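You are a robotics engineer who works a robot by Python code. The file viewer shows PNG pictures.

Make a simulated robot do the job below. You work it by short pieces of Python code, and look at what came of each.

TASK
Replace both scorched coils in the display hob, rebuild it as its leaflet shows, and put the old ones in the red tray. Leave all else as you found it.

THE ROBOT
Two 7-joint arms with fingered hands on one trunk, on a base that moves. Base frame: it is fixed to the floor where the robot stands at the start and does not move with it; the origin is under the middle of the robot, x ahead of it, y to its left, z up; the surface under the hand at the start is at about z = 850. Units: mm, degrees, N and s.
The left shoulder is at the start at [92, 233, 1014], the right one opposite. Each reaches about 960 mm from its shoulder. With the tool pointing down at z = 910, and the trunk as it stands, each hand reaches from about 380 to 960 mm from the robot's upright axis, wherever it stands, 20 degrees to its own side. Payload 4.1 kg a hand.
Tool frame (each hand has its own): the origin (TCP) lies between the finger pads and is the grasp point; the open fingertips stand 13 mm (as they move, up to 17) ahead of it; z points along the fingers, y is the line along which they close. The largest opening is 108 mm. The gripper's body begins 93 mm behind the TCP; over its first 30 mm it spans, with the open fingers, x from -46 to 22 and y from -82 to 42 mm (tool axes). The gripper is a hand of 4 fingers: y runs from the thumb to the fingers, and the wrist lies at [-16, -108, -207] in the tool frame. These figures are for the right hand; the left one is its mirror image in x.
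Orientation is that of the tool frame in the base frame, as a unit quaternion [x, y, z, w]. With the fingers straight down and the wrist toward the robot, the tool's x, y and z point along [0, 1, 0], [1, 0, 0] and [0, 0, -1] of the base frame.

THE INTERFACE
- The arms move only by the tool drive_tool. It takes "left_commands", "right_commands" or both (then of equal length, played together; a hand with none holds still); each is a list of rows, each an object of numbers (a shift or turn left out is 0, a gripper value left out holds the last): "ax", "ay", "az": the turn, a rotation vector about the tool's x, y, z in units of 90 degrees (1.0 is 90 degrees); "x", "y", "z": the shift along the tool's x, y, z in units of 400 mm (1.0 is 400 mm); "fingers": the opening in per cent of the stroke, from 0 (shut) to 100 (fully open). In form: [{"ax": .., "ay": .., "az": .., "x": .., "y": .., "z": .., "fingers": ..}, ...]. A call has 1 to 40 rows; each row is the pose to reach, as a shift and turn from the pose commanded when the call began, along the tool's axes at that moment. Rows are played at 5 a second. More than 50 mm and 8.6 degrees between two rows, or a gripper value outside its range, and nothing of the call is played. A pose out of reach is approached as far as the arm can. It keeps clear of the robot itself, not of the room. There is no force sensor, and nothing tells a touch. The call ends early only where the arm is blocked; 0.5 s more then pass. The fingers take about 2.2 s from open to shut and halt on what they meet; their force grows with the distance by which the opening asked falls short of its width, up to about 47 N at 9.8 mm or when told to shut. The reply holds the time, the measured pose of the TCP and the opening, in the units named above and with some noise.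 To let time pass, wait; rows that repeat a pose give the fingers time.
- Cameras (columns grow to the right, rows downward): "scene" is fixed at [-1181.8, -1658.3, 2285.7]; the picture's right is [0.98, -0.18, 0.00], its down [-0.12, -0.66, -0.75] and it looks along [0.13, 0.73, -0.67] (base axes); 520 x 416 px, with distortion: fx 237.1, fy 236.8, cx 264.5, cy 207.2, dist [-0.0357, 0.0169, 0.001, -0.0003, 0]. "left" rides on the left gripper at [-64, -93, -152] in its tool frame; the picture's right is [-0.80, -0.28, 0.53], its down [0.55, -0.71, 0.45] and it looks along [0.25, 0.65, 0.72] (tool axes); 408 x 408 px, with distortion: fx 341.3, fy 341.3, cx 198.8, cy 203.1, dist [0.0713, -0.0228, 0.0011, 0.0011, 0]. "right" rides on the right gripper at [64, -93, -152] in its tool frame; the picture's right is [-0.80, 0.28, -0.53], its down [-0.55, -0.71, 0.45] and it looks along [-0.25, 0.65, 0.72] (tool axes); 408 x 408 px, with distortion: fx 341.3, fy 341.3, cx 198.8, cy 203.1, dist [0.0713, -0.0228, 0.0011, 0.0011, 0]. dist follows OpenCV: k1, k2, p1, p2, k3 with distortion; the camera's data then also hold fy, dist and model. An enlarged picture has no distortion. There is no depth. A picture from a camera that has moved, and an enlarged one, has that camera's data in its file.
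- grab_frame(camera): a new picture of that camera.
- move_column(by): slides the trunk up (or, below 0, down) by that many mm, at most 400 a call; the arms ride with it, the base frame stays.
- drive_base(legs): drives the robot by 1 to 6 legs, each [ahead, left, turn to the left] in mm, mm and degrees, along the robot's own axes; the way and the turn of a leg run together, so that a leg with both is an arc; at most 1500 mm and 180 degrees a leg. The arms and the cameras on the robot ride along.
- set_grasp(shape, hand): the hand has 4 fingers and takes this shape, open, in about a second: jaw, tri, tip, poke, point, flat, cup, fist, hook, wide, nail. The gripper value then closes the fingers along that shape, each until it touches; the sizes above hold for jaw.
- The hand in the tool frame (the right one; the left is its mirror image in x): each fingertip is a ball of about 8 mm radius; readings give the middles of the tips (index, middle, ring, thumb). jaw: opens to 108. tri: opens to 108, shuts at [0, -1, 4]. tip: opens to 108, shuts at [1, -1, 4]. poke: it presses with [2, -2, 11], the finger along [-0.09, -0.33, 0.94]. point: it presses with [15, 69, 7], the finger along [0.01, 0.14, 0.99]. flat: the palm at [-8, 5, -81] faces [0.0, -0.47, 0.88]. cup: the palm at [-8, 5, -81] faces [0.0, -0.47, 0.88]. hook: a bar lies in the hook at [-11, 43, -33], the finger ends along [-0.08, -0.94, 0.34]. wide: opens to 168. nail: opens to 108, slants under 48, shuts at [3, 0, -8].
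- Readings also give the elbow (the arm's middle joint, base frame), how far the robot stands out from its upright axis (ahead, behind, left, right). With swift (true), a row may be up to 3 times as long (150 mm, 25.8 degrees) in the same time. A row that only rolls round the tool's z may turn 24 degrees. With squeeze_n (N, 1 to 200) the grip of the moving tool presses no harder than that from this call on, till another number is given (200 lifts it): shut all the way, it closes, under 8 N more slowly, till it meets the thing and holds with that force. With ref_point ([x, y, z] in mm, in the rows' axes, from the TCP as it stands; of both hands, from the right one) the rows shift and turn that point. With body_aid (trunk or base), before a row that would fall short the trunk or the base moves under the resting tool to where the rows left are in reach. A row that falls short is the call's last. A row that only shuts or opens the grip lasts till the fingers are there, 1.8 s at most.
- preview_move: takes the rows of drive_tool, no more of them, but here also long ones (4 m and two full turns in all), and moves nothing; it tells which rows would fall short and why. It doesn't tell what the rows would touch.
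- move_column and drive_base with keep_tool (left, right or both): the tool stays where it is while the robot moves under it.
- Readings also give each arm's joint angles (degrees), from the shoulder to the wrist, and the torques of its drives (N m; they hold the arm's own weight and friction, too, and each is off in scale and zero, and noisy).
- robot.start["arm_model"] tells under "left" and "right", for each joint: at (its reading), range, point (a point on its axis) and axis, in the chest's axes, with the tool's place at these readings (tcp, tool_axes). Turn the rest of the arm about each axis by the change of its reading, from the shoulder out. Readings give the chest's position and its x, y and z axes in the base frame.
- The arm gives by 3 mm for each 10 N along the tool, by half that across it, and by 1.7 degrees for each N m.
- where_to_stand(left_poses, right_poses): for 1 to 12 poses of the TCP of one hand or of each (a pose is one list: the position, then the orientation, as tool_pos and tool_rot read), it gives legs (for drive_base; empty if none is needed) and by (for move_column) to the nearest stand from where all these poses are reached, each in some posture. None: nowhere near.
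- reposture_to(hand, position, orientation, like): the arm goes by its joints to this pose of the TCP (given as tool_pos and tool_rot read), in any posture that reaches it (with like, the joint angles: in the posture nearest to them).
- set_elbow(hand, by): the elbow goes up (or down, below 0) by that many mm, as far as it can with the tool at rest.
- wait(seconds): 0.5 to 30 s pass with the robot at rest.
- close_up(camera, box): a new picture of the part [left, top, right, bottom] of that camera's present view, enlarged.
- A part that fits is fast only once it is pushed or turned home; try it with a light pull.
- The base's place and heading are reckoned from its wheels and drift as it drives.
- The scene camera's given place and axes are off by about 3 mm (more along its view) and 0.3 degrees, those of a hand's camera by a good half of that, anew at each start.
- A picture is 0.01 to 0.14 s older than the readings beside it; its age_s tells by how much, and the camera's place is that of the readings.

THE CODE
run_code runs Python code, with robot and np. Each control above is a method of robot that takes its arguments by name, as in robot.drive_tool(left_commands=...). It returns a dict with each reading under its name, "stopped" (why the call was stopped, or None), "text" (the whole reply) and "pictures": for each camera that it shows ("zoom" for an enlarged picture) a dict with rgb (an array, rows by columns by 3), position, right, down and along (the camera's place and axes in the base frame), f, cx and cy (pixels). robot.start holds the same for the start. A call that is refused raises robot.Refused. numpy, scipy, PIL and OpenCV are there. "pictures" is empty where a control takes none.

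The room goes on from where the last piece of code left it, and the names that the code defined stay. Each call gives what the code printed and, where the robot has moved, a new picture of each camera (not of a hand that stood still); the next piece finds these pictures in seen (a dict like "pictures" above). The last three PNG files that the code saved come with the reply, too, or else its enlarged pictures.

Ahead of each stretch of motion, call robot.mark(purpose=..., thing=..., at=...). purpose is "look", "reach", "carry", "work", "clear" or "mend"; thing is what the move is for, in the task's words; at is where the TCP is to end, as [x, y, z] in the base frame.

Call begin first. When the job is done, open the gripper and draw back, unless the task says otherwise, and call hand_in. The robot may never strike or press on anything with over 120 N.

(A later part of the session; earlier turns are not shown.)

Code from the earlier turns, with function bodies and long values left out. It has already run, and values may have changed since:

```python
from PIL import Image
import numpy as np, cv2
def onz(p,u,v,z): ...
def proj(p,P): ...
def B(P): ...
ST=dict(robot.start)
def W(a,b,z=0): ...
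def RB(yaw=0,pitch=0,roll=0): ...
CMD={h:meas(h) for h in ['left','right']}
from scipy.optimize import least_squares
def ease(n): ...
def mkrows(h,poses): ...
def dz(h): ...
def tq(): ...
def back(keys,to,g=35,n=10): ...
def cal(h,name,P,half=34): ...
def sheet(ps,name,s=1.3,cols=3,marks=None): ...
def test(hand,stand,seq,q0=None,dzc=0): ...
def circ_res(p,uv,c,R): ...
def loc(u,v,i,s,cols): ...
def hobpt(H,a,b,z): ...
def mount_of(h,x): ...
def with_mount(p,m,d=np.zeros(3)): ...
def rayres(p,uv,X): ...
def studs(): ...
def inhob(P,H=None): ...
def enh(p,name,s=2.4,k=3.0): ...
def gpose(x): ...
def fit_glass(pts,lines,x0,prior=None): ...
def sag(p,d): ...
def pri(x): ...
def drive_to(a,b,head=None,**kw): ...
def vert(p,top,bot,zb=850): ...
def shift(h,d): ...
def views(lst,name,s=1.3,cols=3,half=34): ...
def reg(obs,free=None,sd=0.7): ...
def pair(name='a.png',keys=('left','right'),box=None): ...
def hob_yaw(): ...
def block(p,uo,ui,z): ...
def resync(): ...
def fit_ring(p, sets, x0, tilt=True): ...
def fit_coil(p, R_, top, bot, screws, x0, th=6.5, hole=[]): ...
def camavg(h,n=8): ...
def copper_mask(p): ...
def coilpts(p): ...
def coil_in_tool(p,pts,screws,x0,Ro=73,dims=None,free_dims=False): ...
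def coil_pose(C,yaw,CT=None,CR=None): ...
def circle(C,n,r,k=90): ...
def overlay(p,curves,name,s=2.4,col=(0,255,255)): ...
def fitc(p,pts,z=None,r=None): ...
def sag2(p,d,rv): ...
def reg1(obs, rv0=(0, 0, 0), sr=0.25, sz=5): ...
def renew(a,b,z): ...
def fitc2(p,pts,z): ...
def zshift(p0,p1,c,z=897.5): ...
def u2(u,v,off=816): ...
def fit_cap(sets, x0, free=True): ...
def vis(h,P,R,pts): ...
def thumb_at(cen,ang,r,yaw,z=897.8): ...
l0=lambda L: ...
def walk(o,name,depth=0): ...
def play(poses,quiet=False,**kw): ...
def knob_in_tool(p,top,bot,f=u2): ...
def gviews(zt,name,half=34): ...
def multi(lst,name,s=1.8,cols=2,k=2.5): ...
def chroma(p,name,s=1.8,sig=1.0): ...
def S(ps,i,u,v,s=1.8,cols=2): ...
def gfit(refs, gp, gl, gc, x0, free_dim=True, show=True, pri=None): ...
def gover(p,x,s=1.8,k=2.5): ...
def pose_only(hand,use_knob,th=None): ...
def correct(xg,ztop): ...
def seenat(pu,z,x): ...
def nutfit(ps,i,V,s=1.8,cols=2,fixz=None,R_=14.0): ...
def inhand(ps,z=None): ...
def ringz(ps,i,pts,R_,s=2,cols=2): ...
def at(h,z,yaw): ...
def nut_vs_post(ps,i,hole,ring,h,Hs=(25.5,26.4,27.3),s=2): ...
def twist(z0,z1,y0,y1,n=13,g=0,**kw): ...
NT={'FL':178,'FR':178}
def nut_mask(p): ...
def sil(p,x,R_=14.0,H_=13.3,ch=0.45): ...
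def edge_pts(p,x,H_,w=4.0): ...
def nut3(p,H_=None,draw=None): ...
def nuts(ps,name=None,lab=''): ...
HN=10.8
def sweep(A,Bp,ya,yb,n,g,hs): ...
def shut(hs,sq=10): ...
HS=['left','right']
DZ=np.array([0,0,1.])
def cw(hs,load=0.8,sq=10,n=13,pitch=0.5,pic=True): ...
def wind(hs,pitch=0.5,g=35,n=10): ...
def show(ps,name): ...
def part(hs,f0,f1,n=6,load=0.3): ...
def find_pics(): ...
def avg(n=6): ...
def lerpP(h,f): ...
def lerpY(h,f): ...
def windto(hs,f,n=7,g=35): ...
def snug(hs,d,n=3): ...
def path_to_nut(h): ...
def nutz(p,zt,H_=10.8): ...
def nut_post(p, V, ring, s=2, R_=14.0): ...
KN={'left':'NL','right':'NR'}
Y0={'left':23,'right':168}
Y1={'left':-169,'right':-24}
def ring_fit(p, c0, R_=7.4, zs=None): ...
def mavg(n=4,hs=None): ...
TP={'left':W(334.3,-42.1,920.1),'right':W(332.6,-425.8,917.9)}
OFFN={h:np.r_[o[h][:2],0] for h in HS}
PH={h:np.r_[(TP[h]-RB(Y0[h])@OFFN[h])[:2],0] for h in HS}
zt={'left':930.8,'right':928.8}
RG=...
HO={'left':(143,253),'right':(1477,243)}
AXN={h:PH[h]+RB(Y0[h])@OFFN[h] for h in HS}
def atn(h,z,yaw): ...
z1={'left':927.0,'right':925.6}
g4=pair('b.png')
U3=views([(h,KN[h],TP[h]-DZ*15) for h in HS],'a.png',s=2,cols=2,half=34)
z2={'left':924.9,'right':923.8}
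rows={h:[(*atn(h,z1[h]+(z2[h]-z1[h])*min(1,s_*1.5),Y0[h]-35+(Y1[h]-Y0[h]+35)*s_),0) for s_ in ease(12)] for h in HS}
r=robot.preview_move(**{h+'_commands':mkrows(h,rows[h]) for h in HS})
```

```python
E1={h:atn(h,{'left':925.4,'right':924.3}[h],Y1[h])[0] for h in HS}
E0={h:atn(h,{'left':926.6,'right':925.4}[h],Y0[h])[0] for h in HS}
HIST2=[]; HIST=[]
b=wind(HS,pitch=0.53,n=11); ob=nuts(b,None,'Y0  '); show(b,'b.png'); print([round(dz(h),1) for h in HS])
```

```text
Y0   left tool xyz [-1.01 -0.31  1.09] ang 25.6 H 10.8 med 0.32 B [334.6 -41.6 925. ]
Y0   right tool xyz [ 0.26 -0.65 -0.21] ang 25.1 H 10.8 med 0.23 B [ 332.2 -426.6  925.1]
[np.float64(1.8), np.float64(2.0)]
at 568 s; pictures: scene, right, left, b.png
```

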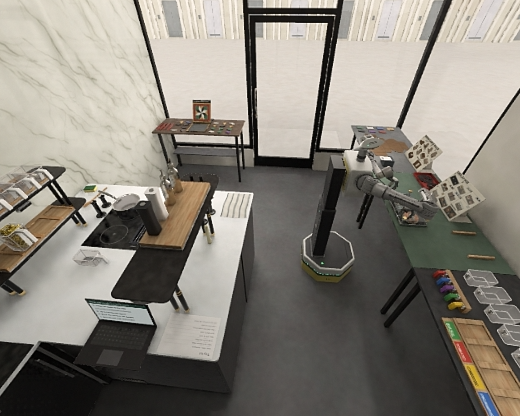

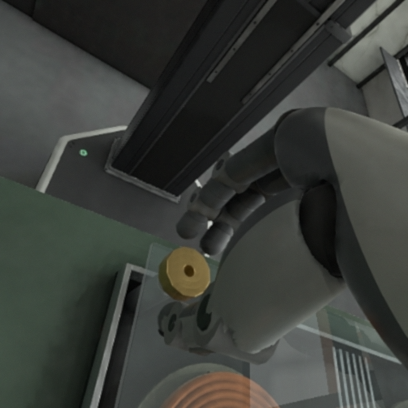

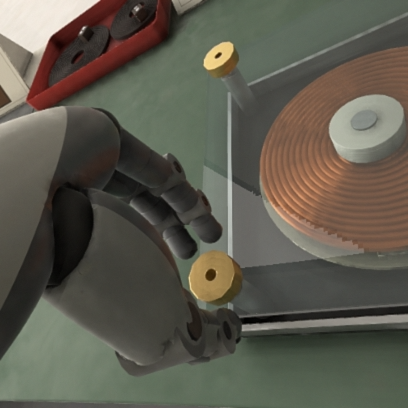

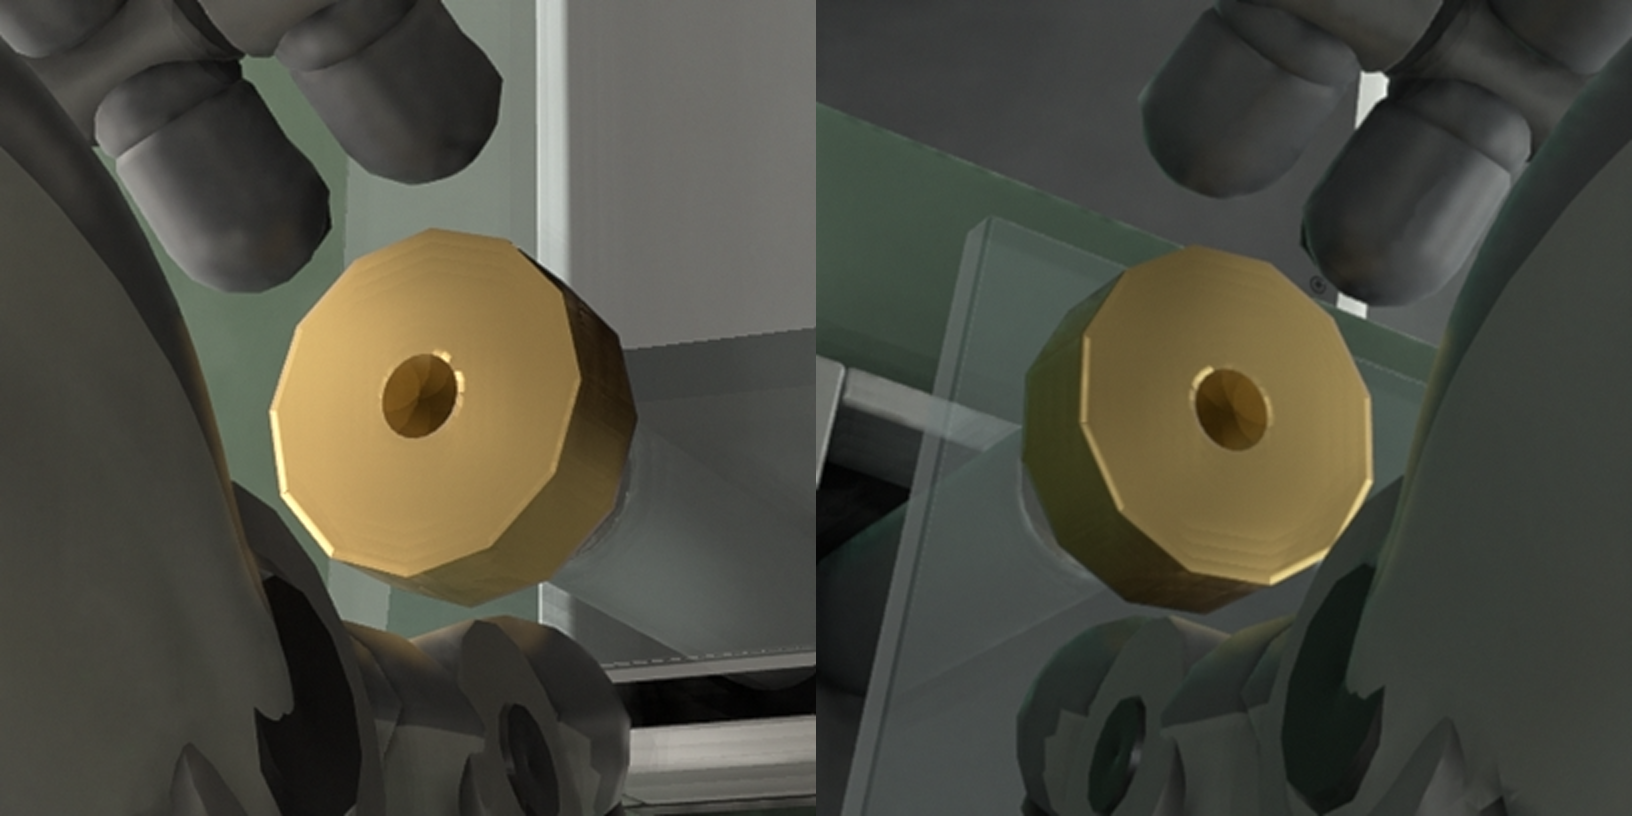

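```python
E0['left']=E0['left']+RB(Y0['left'])@np.array([-0.5,0,0.6])
res=[]
for k in range(3):
    a=cw(HS,load=0.7,n=14,pitch=0.53); b=wind(HS,pitch=0.53,n=11); res.append((a,b))
for a,b in res: nuts(a,None,'held'); o=nuts(b,None,'Y0  ')
show(a,'a.png'); show(b,'b.png')
```

```text
NL 384 dz 2.1 j7 0.01 yaw err -0.3 [[-10.5, 15.4, 5.0], [10.0, 14.0, 4.1]] [2.3, -20.0, 2.9]
   NR 384 dz 2.3 j7 0.06 yaw err -0.1 [[9.6, 15.5, 3.7], [-9.7, 13.7, 4.0]] [-1.0, -19.4, 1.9]
   NL 576 dz 2.8 j7 0.05 yaw err -0.2 [[-8.8, 14.9, 4.0], [8.4, 13.6, 4.1]] [1.3, -21.0, 2.2]
   NR 576 dz 2.0 j7 0.01 yaw err 0.0 [[11.0, 15.4, 4.0], [-10.3, 14.9, 4.5]] [-0.7, -19.7, 2.9]
   NL 768 dz 2.3 j7 -0.08 yaw err 0.1 [[-10.4, 15.4, 4.0], [8.6, 16.0, 3.4]] [1.2, -20.3, 2.3]
   NR 768 dz 2.4 j7 0.11 yaw err -0.4 [[9.9, 15.3, 3.7], [-8.4, 14.8, 3.9]] [-0.8, -20.4, 3.5]
held left tool xyz [-0.59 -0.04  1.39] ang 21.3 H 10.8 med 0.37 B [333.7 -41.  922.8]
held right tool xyz [ 1.27  0.12 -0.63] ang 20.5 H 10.8 med 0.61 B [ 333.4 -425.4  923.7]
Y0   left tool xyz [ 0.    0.45 -0.4 ] ang 3.2 H 10.8 med 0.29 B [335.1 -40.8 925.3]
Y0   right tool xyz [-0.19 -1.35 -0.87] ang 5.0 H 10.8 med 0.19 B [ 333.  -426.4  925.2]
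held left tool xyz [-0.48 -1.01  0.01] ang 21.8 H 10.8 med 0.25 B [334.7 -40.9 923.6]
held right tool xyz [-0.01 -0.49 -1.13] ang 4.5 H 10.8 med 0.42 B [ 332.3 -426.3  923.7]
Y0   left tool xyz [-0.15  0.15  0.22] ang 4.7 H 10.8 med 0.26 B [334.9 -41.1 924.2]
Y0   right tool xyz [-0.1  -0.84 -0.52] ang 15.3 H 10.8 med 0.2 B [ 332.5 -426.3  924.3]
held left tool xyz [ 0.47 -0.2   0.69] ang 1.4 H 10.8 med 0.22 B [334.1 -42.  922.4]
held right tool xyz [ 0.11 -0.12 -0.48] ang 8.1 H 10.8 med 0.42 B [ 332.7 -426.3  922.5]
Y0   left tool xyz [-1.07  0.38 -0.69] ang 13.1 H 10.8 med 0.28 B [335.5 -41.8 924.6]
Y0   right tool xyz [-1.08 -0.66 -0.52] ang 20.9 H 10.8 med 0.21 B [ 332.5 -425.3  923.8]
at 597 s; pictures: scene, left, a.png, b.png
```

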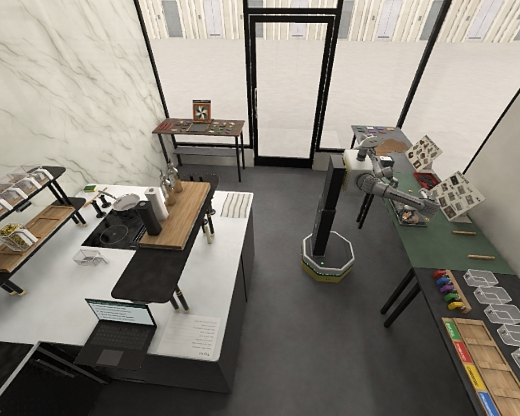

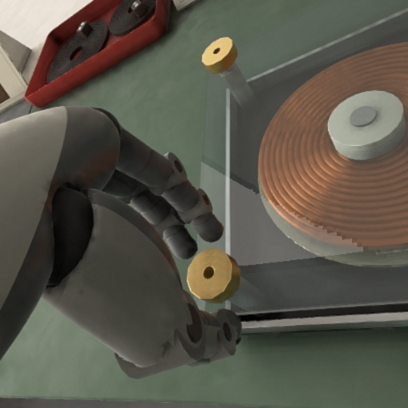

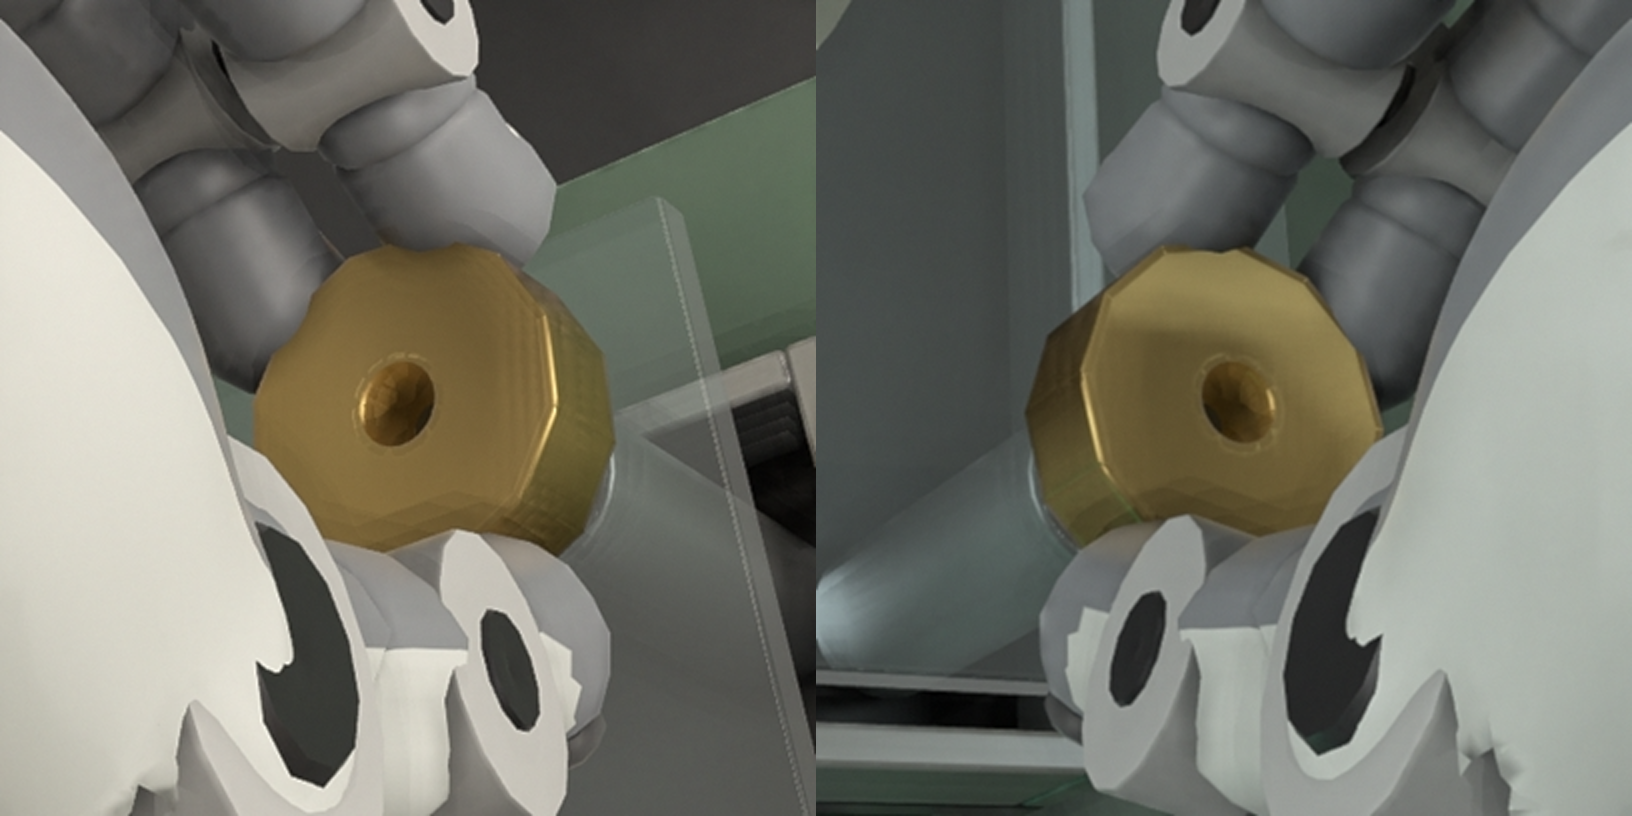

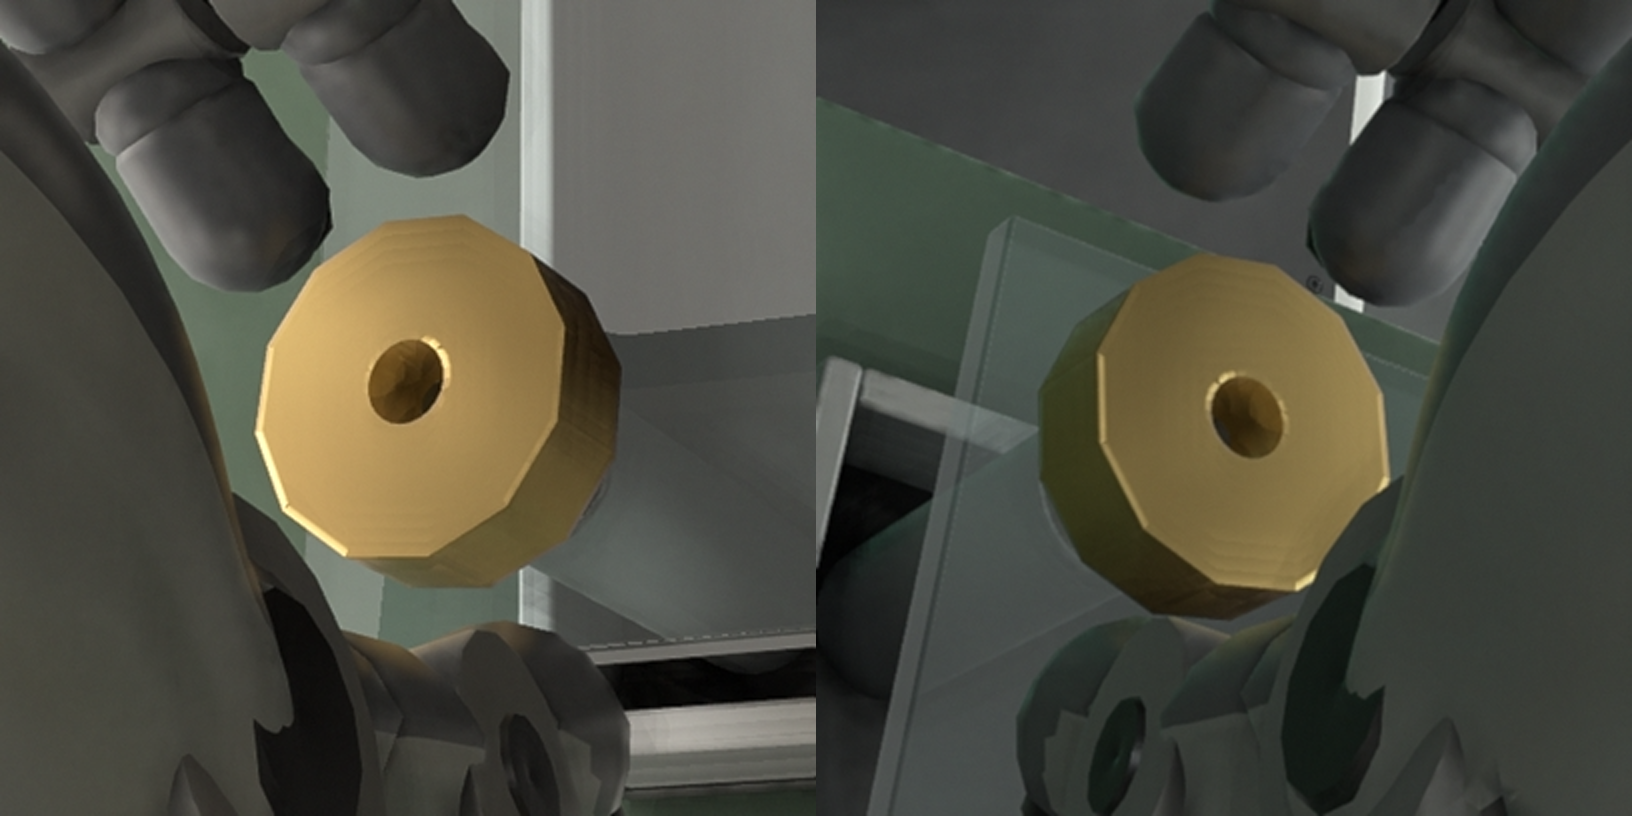

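```python
E0['left']=E0['left']+DZ*0.4; E1['left']=E1['left']+DZ*0.4
E0['right']=E0['right']+RB(Y0['right'])@np.array([-0.3,-0.5,-0.4])
res=[]
for k in range(3):
    a=cw(HS,load=0.3,n=14,pitch=0.5); b=wind(HS,pitch=0.5,n=11); res.append((a,b))
for a,b in res: nuts(a,None,'held'); o=nuts(b,None,'Y0  ')
def strip(name='c.png'):
    rows=[]
    for h in HS:
        r_=[]
        for nt,pp in HIST[-8:]:
            p=pp[h]; x,_=nut3(p,HN); P,R=p['pose']; c=proj(p,P+R@x[:3])[0]
            M=np.array([[3,0,100-3*c[0]],[0,3,100-3*c[1]]]); im=cv2.warpAffine(p['rgb'],M,(200,200),flags=cv2.INTER_CUBIC)
            im=np.clip(255*(im/255.)**0.6,0,255).astype(np.uint8); cv2.putText(im,str(nt[KN[h]]),(3,14),0,0.5,(255,255,255),1); r_.append(im)
        rows.append(np.hstack(r_))
    Image.fromarray(np.vstack(rows)).save(name)
show(b,'b.png'); strip()
```

```text
NL 960 dz 0.8 j7 -0.15 yaw err -0.5 [[-8.6, 14.4, 3.7], [8.4, 15.4, 4.1]] [1.3, -21.3, 2.6]
   NR 960 dz 2.1 j7 -0.12 yaw err -0.2 [[9.5, 14.4, 5.0], [-10.3, 17.4, 4.2]] [-1.4, -20.5, 2.9]
   NL 1152 dz 1.9 j7 0.15 yaw err -0.4 [[-9.7, 17.3, 4.3], [8.8, 15.3, 4.4]] [1.1, -20.0, 3.3]
   NR 1152 dz 2.3 j7 0.07 yaw err -0.3 [[9.5, 14.6, 4.2], [-9.8, 14.8, 4.4]] [-1.1, -20.2, 3.2]
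   NL 1344 dz 1.3 j7 0.08 yaw err -0.3 [[-8.5, 16.0, 4.3], [9.6, 13.7, 4.3]] [0.2, -19.5, 3.3]
   NR 1344 dz 2.7 j7 0.16 yaw err -0.1 [[9.0, 16.3, 4.2], [-10.2, 15.0, 4.1]] [-0.8, -18.4, 2.4]
held left tool xyz [ 1.12 -0.3   0.89] ang 9.5 H 10.8 med 0.29 B [334.3 -42.7 922.5]
held right tool xyz [-1.74 -0.2   0.06] ang 13.8 H 10.8 med 0.37 B [ 331.8 -428.   921.9]
Y0   left tool xyz [-0.9   0.75  0.27] ang 21.5 H 10.8 med 0.28 B [335.7 -41.5 923.5]
Y0   right tool xyz [-0.58 -0.63 -0.37] ang 28.0 H 10.8 med 0.2 B [ 332.9 -425.6  923.6]
held left tool xyz [-0.13 -0.27  1.24] ang 19.9 H 10.8 med 0.32 B [334.  -41.4 921.7]
held right tool xyz [ 0.39 -0.86 -0.95] ang 28.6 H 10.8 med 0.37 B [ 332.1 -425.8  922.4]
Y0   left tool xyz [-0.85  0.62  0.27] ang 3.5 H 10.8 med 0.31 B [335.6 -41.5 923. ]
Y0   right tool xyz [ 0.05 -0.51 -0.89] ang 10.8 H 10.8 med 0.19 B [ 332.7 -426.2  923.6]
held left tool xyz [-0.08 -0.08  2.02] ang 29.1 H 10.8 med 0.44 B [333.8 -41.5 920.4]
held right tool xyz [ 0.81  0.14 -0.65] ang 8.5 H 10.8 med 0.29 B [ 333.2 -425.8  921.6]
Y0   left tool xyz [-0.02  1.03 -0.44] ang 11.8 H 10.8 med 0.26 B [335.7 -40.6 923.2]
Y0   right tool xyz [-0.43 -0.9  -0.89] ang 20.8 H 10.8 med 0.19 B [ 333.2 -425.8  923.1]
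at 627 s; pictures: scene, b.png, c.png
```

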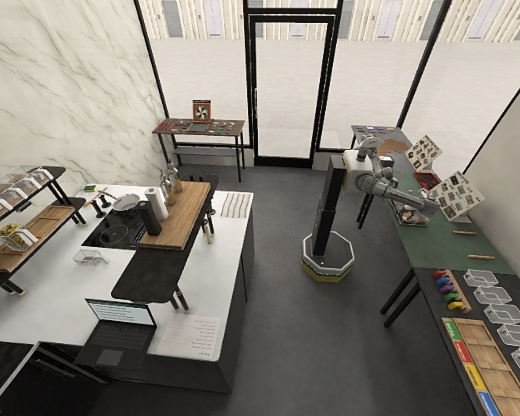

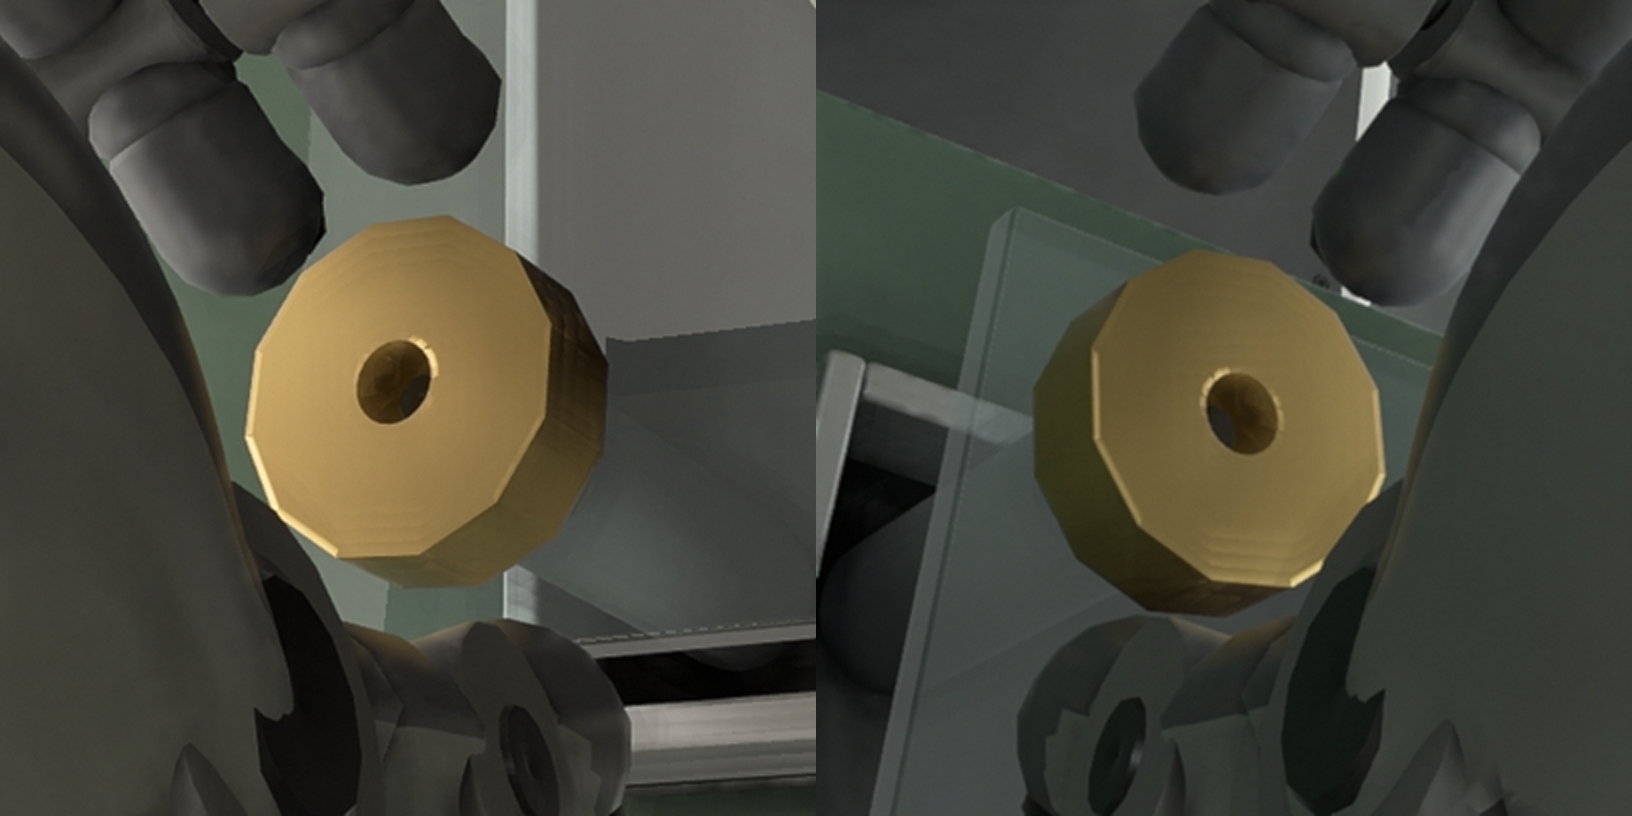

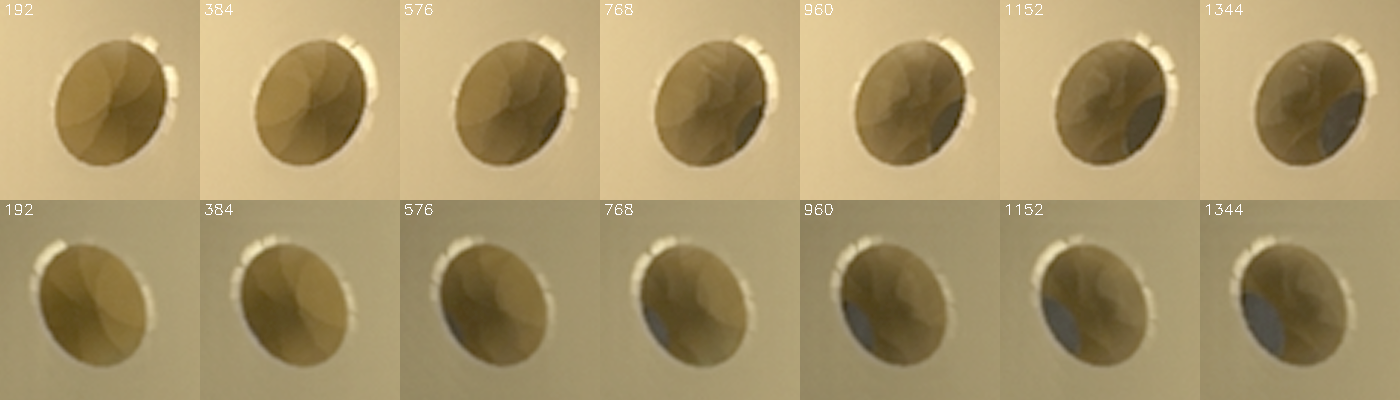

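```python
a=cw(HS,load=0.3,n=14,pitch=0.4); 
for h in HS: E0[h]=E0[h]-DZ*0.3
b=windto(HS,0.2,n=9)
nuts(a,None,'held'); ob=nuts(b,None,'open'); show(a,'a.png'); show(b,'b.png')
```

```text
NL 1536 dz 2.5 j7 0.08 yaw err -0.3 [[-9.5, 13.2, 3.7], [9.6, 13.2, 3.4]] [0.8, -16.6, 2.8]
   NR 1536 dz 0.9 j7 0.2 yaw err -0.1 [[8.9, 14.2, 2.5], [-10.4, 12.0, 3.5]] [-0.1, -16.3, 2.2]
held left tool xyz [-0.69  0.31  3.16] ang 2.6 H 10.8 med 0.4 B [333.3 -41.  918.9]
held right tool xyz [ 0.28  0.64 -0.72] ang 10.5 H 10.8 med 0.23 B [ 333.4 -426.5  921.2]
open left tool xyz [-0.1   1.   -0.17] ang 6.7 H 10.8 med 0.22 B [335.5 -41.5 922.6]
open right tool xyz [-0.81 -0.62 -0.43] ang 14.5 H 10.8 med 0.28 B [ 333.3 -426.1  922.1]
at 636 s; pictures: scene, right, left, a.png, b.png
```

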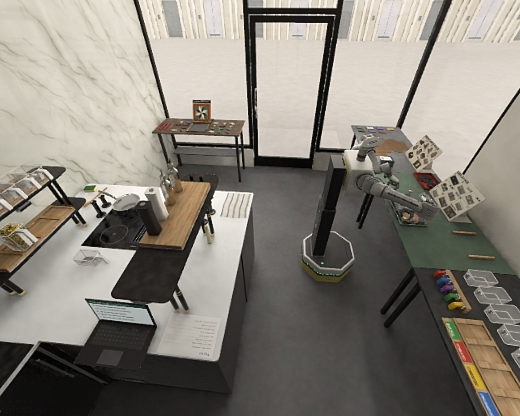

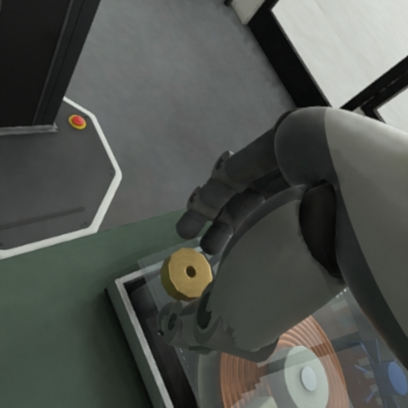

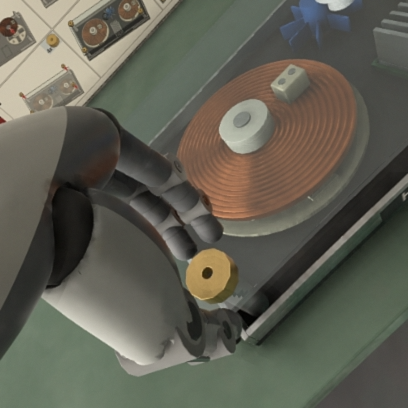

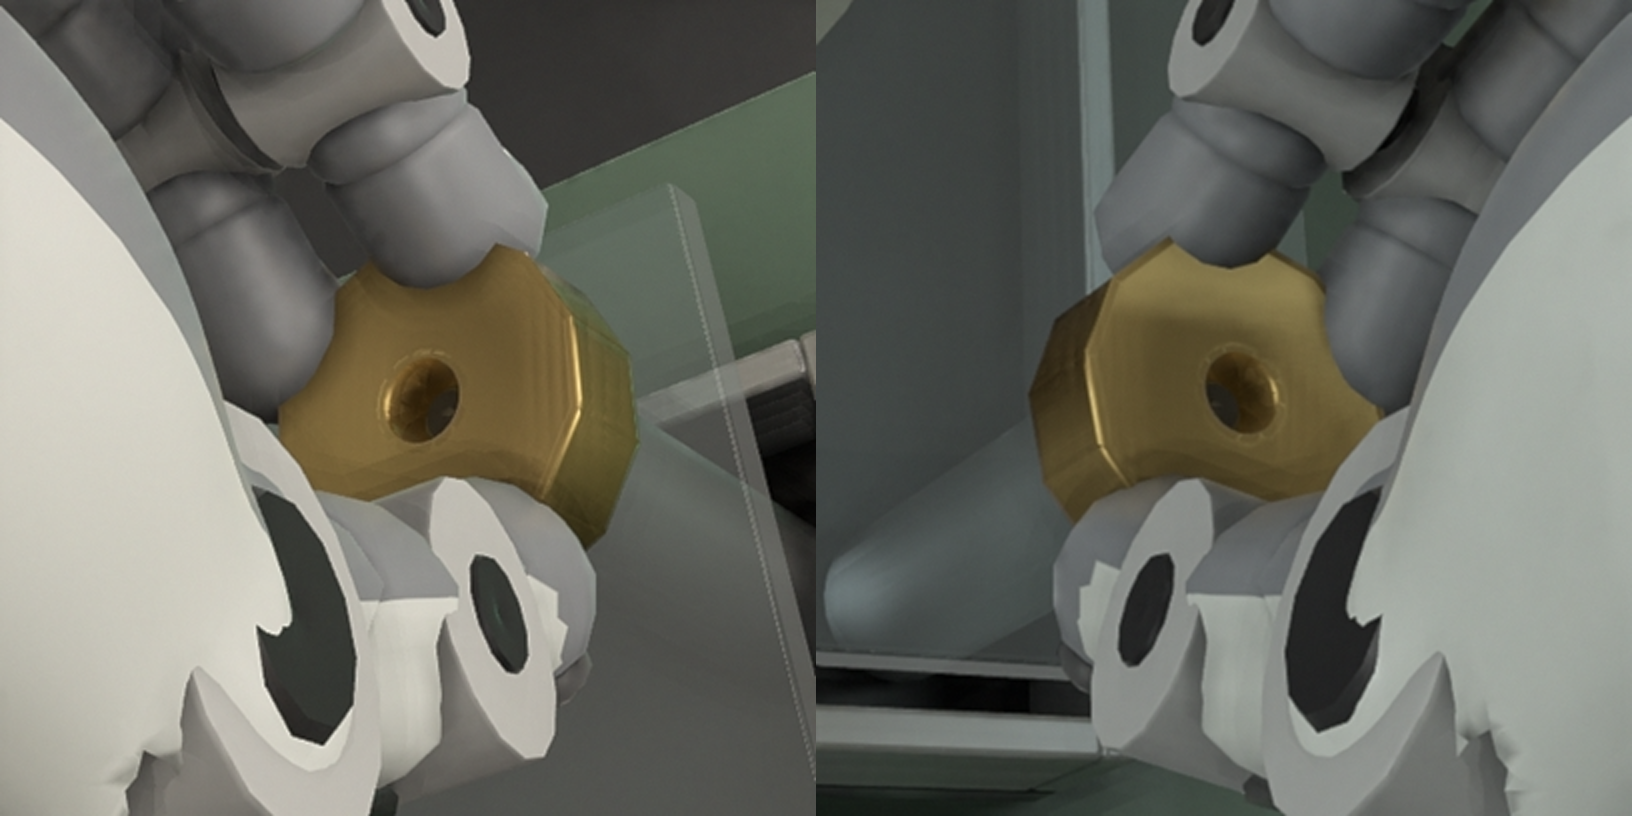

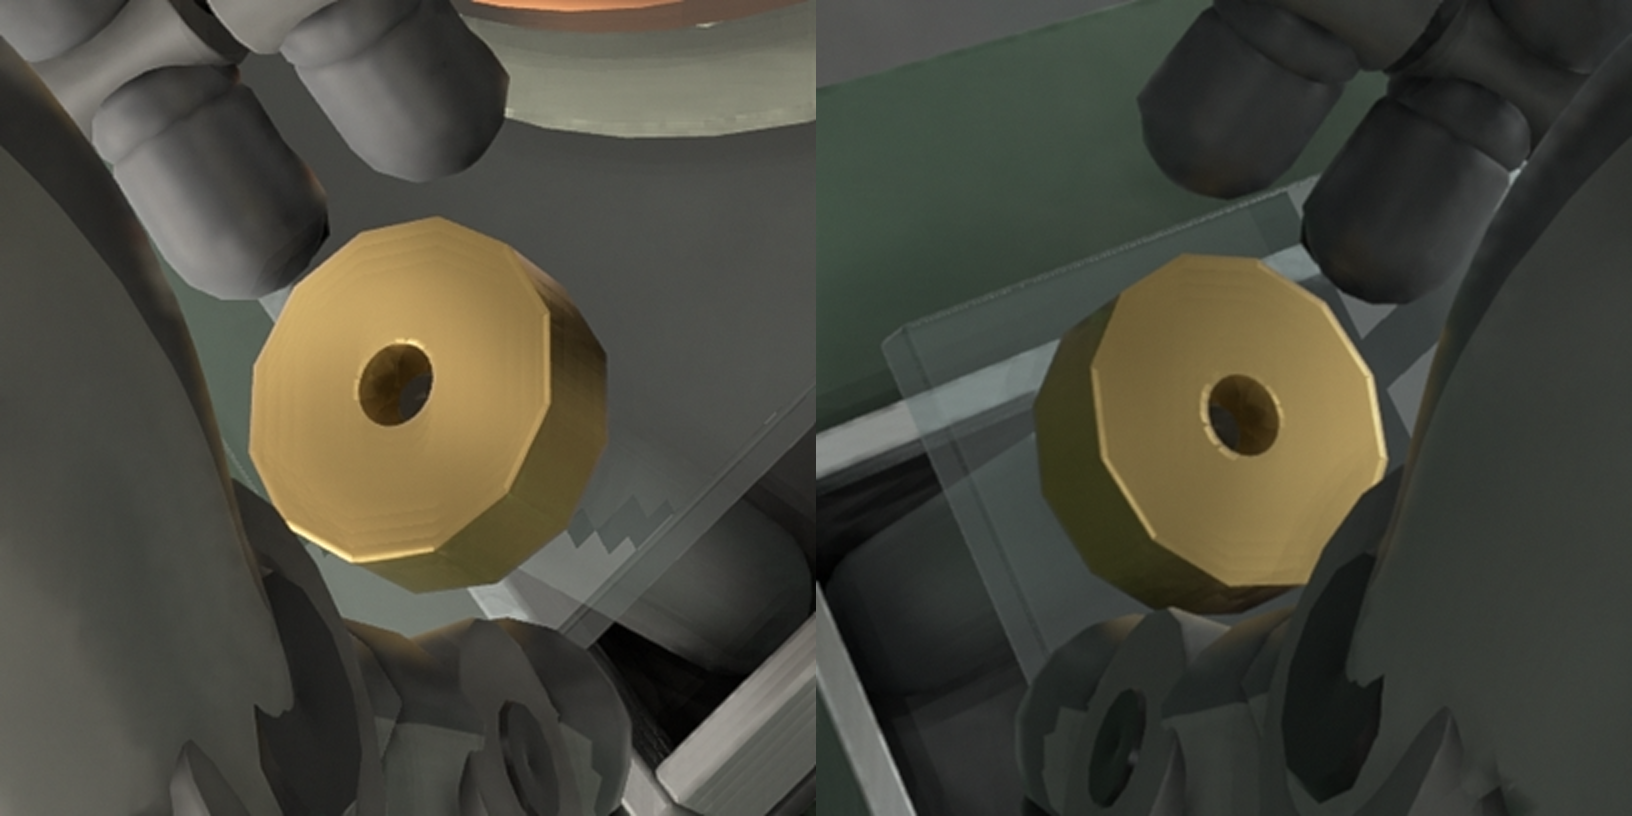

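```python
PC={h:CMD[h][0]+CMD[h][1]@np.r_[ob[h][:2]*0.6,0] for h in HS}; YC={h:lerpY(h,0.2) for h in HS}
play({h:[(PC[h],RB(YC[h]),28)] for h in HS},quiet=True)
shut(HS,18); g0=pair(None)
print([ST[h+'_joint torques'][4:] for h in HS])
a=snug(HS,25); nuts(g0,None,'grip'); nuts(a,None,'held'); show(a,'a.png')
```

```text
[[-0.93, -0.28, -0.02], [-0.05, 0.36, 0.07]]
   NL dz 0.5 tq [-1.11, 0.47, -0.05] yaw err 0.0 [[-9.8, 14.7, 4.1], [9.7, 15.7, 3.6]] [1.5, -18.9, 3.3]
   NR dz 0.7 tq [-0.43, 1.49, 0.21] yaw err -0.0 [[10.7, 16.3, 4.3], [-10.0, 16.0, 3.6]] [-1.0, -18.3, 3.1]
grip left tool xyz [ 0.53  0.53 -0.01] ang 7.0 H 10.8 med 0.43 B [335.7 -41.  922.5]
grip right tool xyz [ 0.01 -0.16 -1.68] ang 14.2 H 10.8 med 0.29 B [ 333.  -426.2  923.3]
held left tool xyz [1.25 1.05 1.64] ang 6.3 H 10.8 med 0.3 B [336.7 -41.1 920.8]
held right tool xyz [ 0.09 -0.29 -1.66] ang 6.9 H 10.8 med 0.21 B [ 332.9 -426.4  923.3]
at 641 s; pictures: scene, right, left, a.png
```

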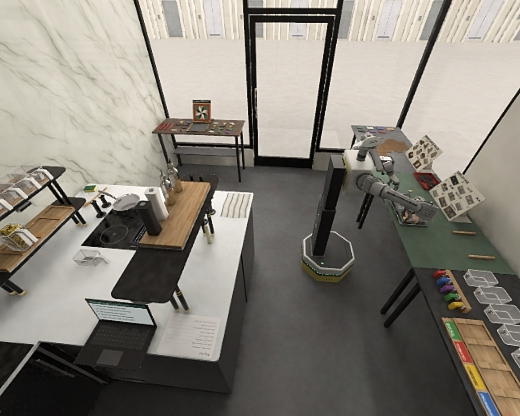

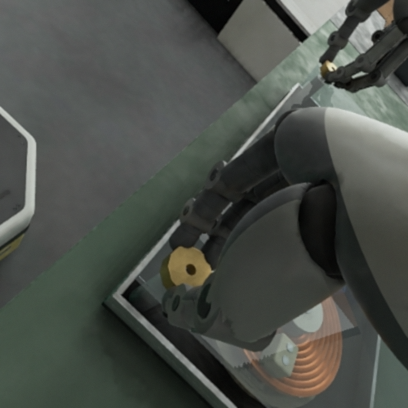

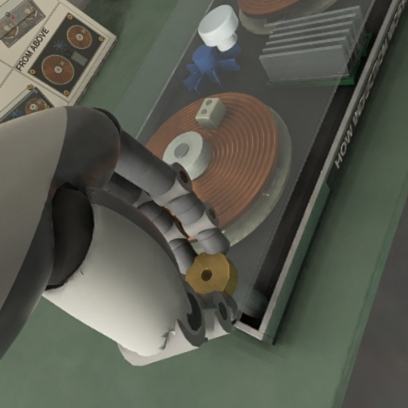

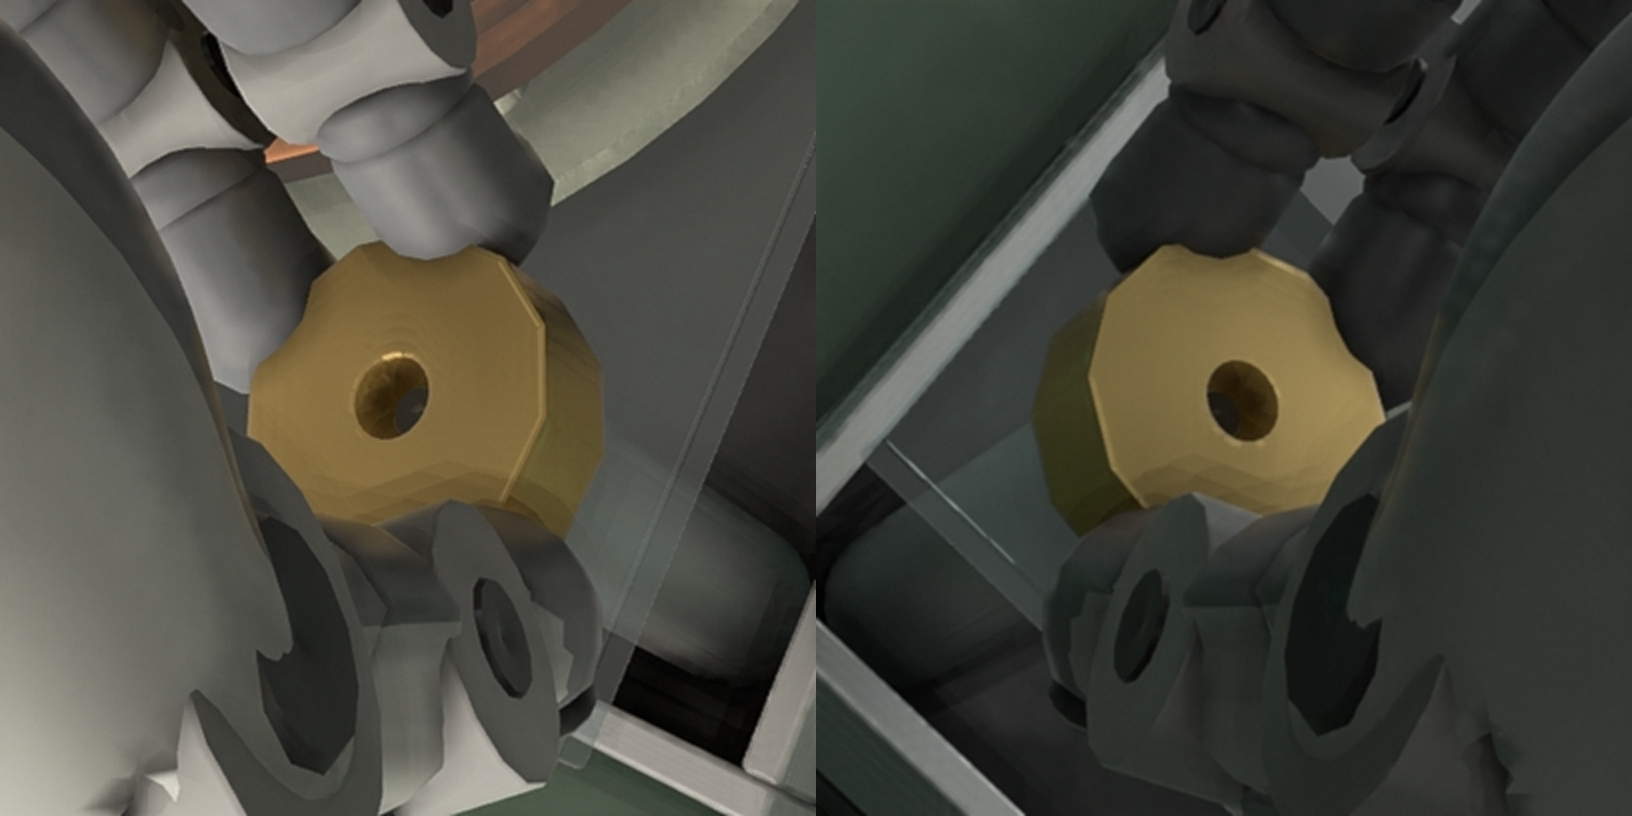

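```python
a=snug(HS,25); nuts(a,None,'held'); show(a,'a.png')
```

```text
NL dz 1.7 tq [-0.71, 1.13, -0.03] yaw err -0.0 [[-9.8, 14.7, 4.1], [9.7, 15.7, 3.6]] [1.5, -18.9, 3.3]
   NR dz 0.5 tq [-1.12, 1.98, 0.3] yaw err 0.4 [[10.1, 14.4, 4.0], [-10.0, 16.0, 3.6]] [-0.7, -18.5, 3.0]
held left tool xyz [1.09 1.22 1.84] ang 2.8 H 10.8 med 0.26 B [336.6 -42.  920.6]
held right tool xyz [-1.02  0.15 -0.86] ang 28.9 H 10.8 med 0.41 B [ 333.9 -426.2  922.5]
at 642 s; pictures: scene, right, left, a.png
```

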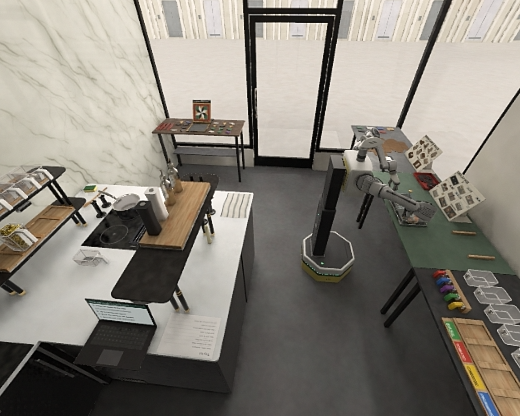

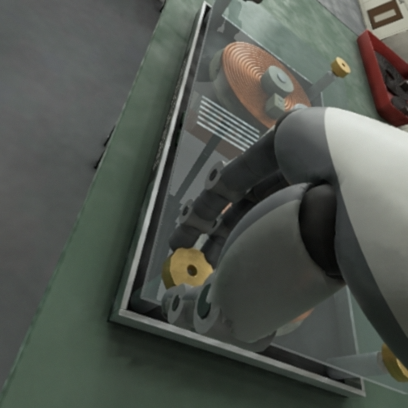

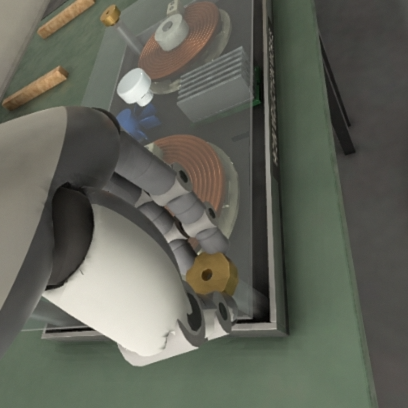

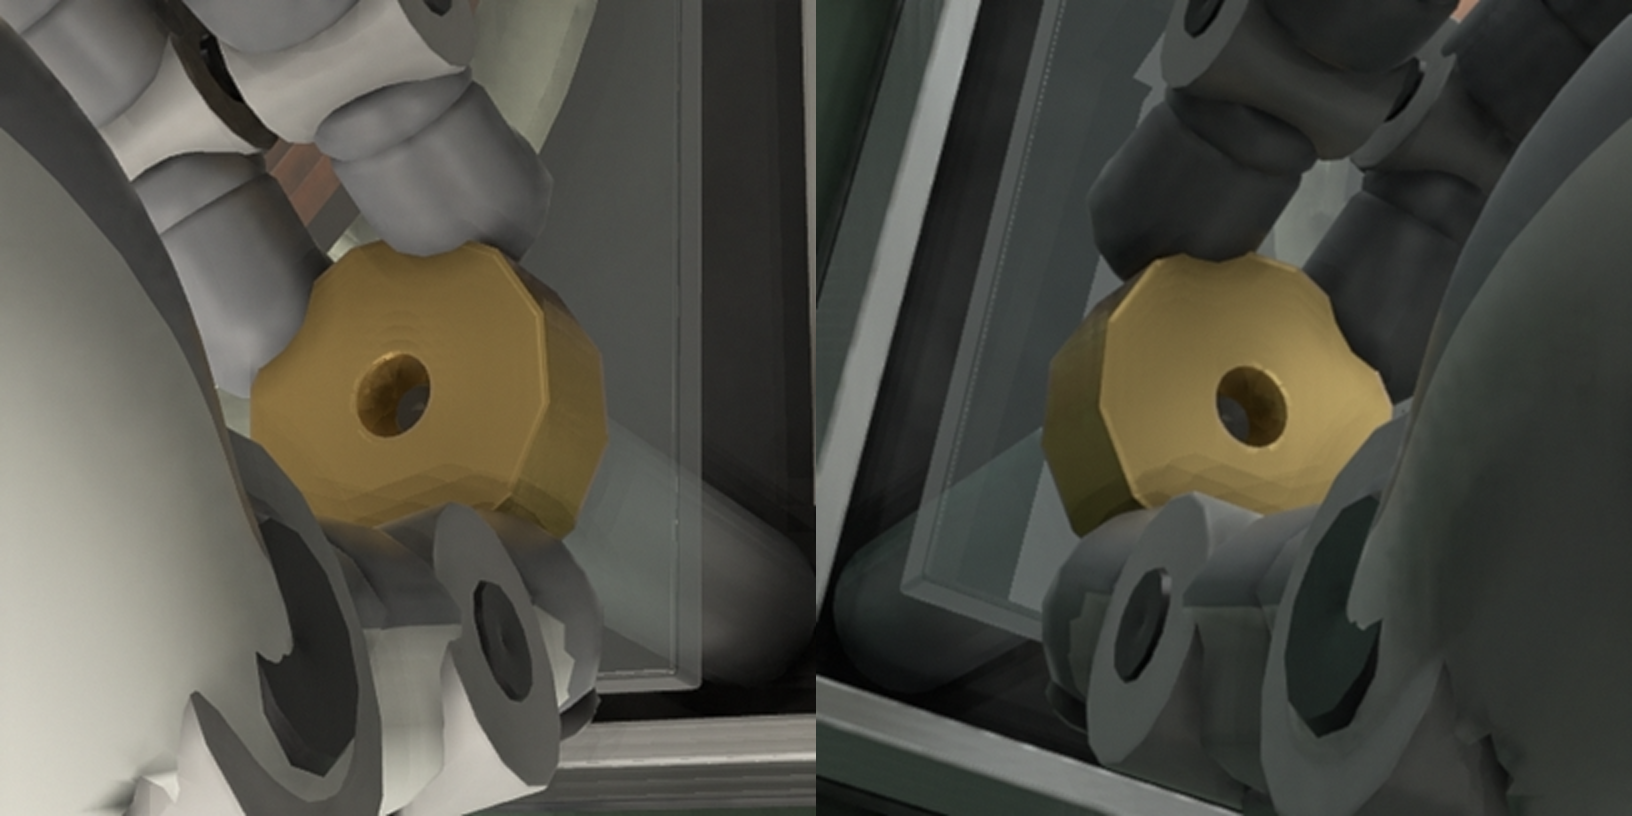

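```python
a=snug(HS,25); nuts(a,None,'held'); show(a,'a.png')
```

```text
NL dz 1.9 tq [0.42, -0.6, 0.12] yaw err 0.0 [[-9.0, 17.2, 4.4], [9.7, 14.6, 3.9]] [0.4, -18.1, 2.8]
   NR dz 0.9 tq [-1.43, 1.3, 0.34] yaw err 0.0 [[10.4, 16.1, 3.9], [-9.1, 15.7, 4.6]] [-0.7, -18.5, 3.0]
held left tool xyz [-1.17  1.62  2.11] ang 16.3 H 10.8 med 0.23 B [333.9 -42.9 920.3]
held right tool xyz [ 0.88  0.07 -0.25] ang 7.0 H 10.8 med 0.23 B [ 332.3 -425.5  921.9]
at 643 s; pictures: scene, right, left, a.png
```

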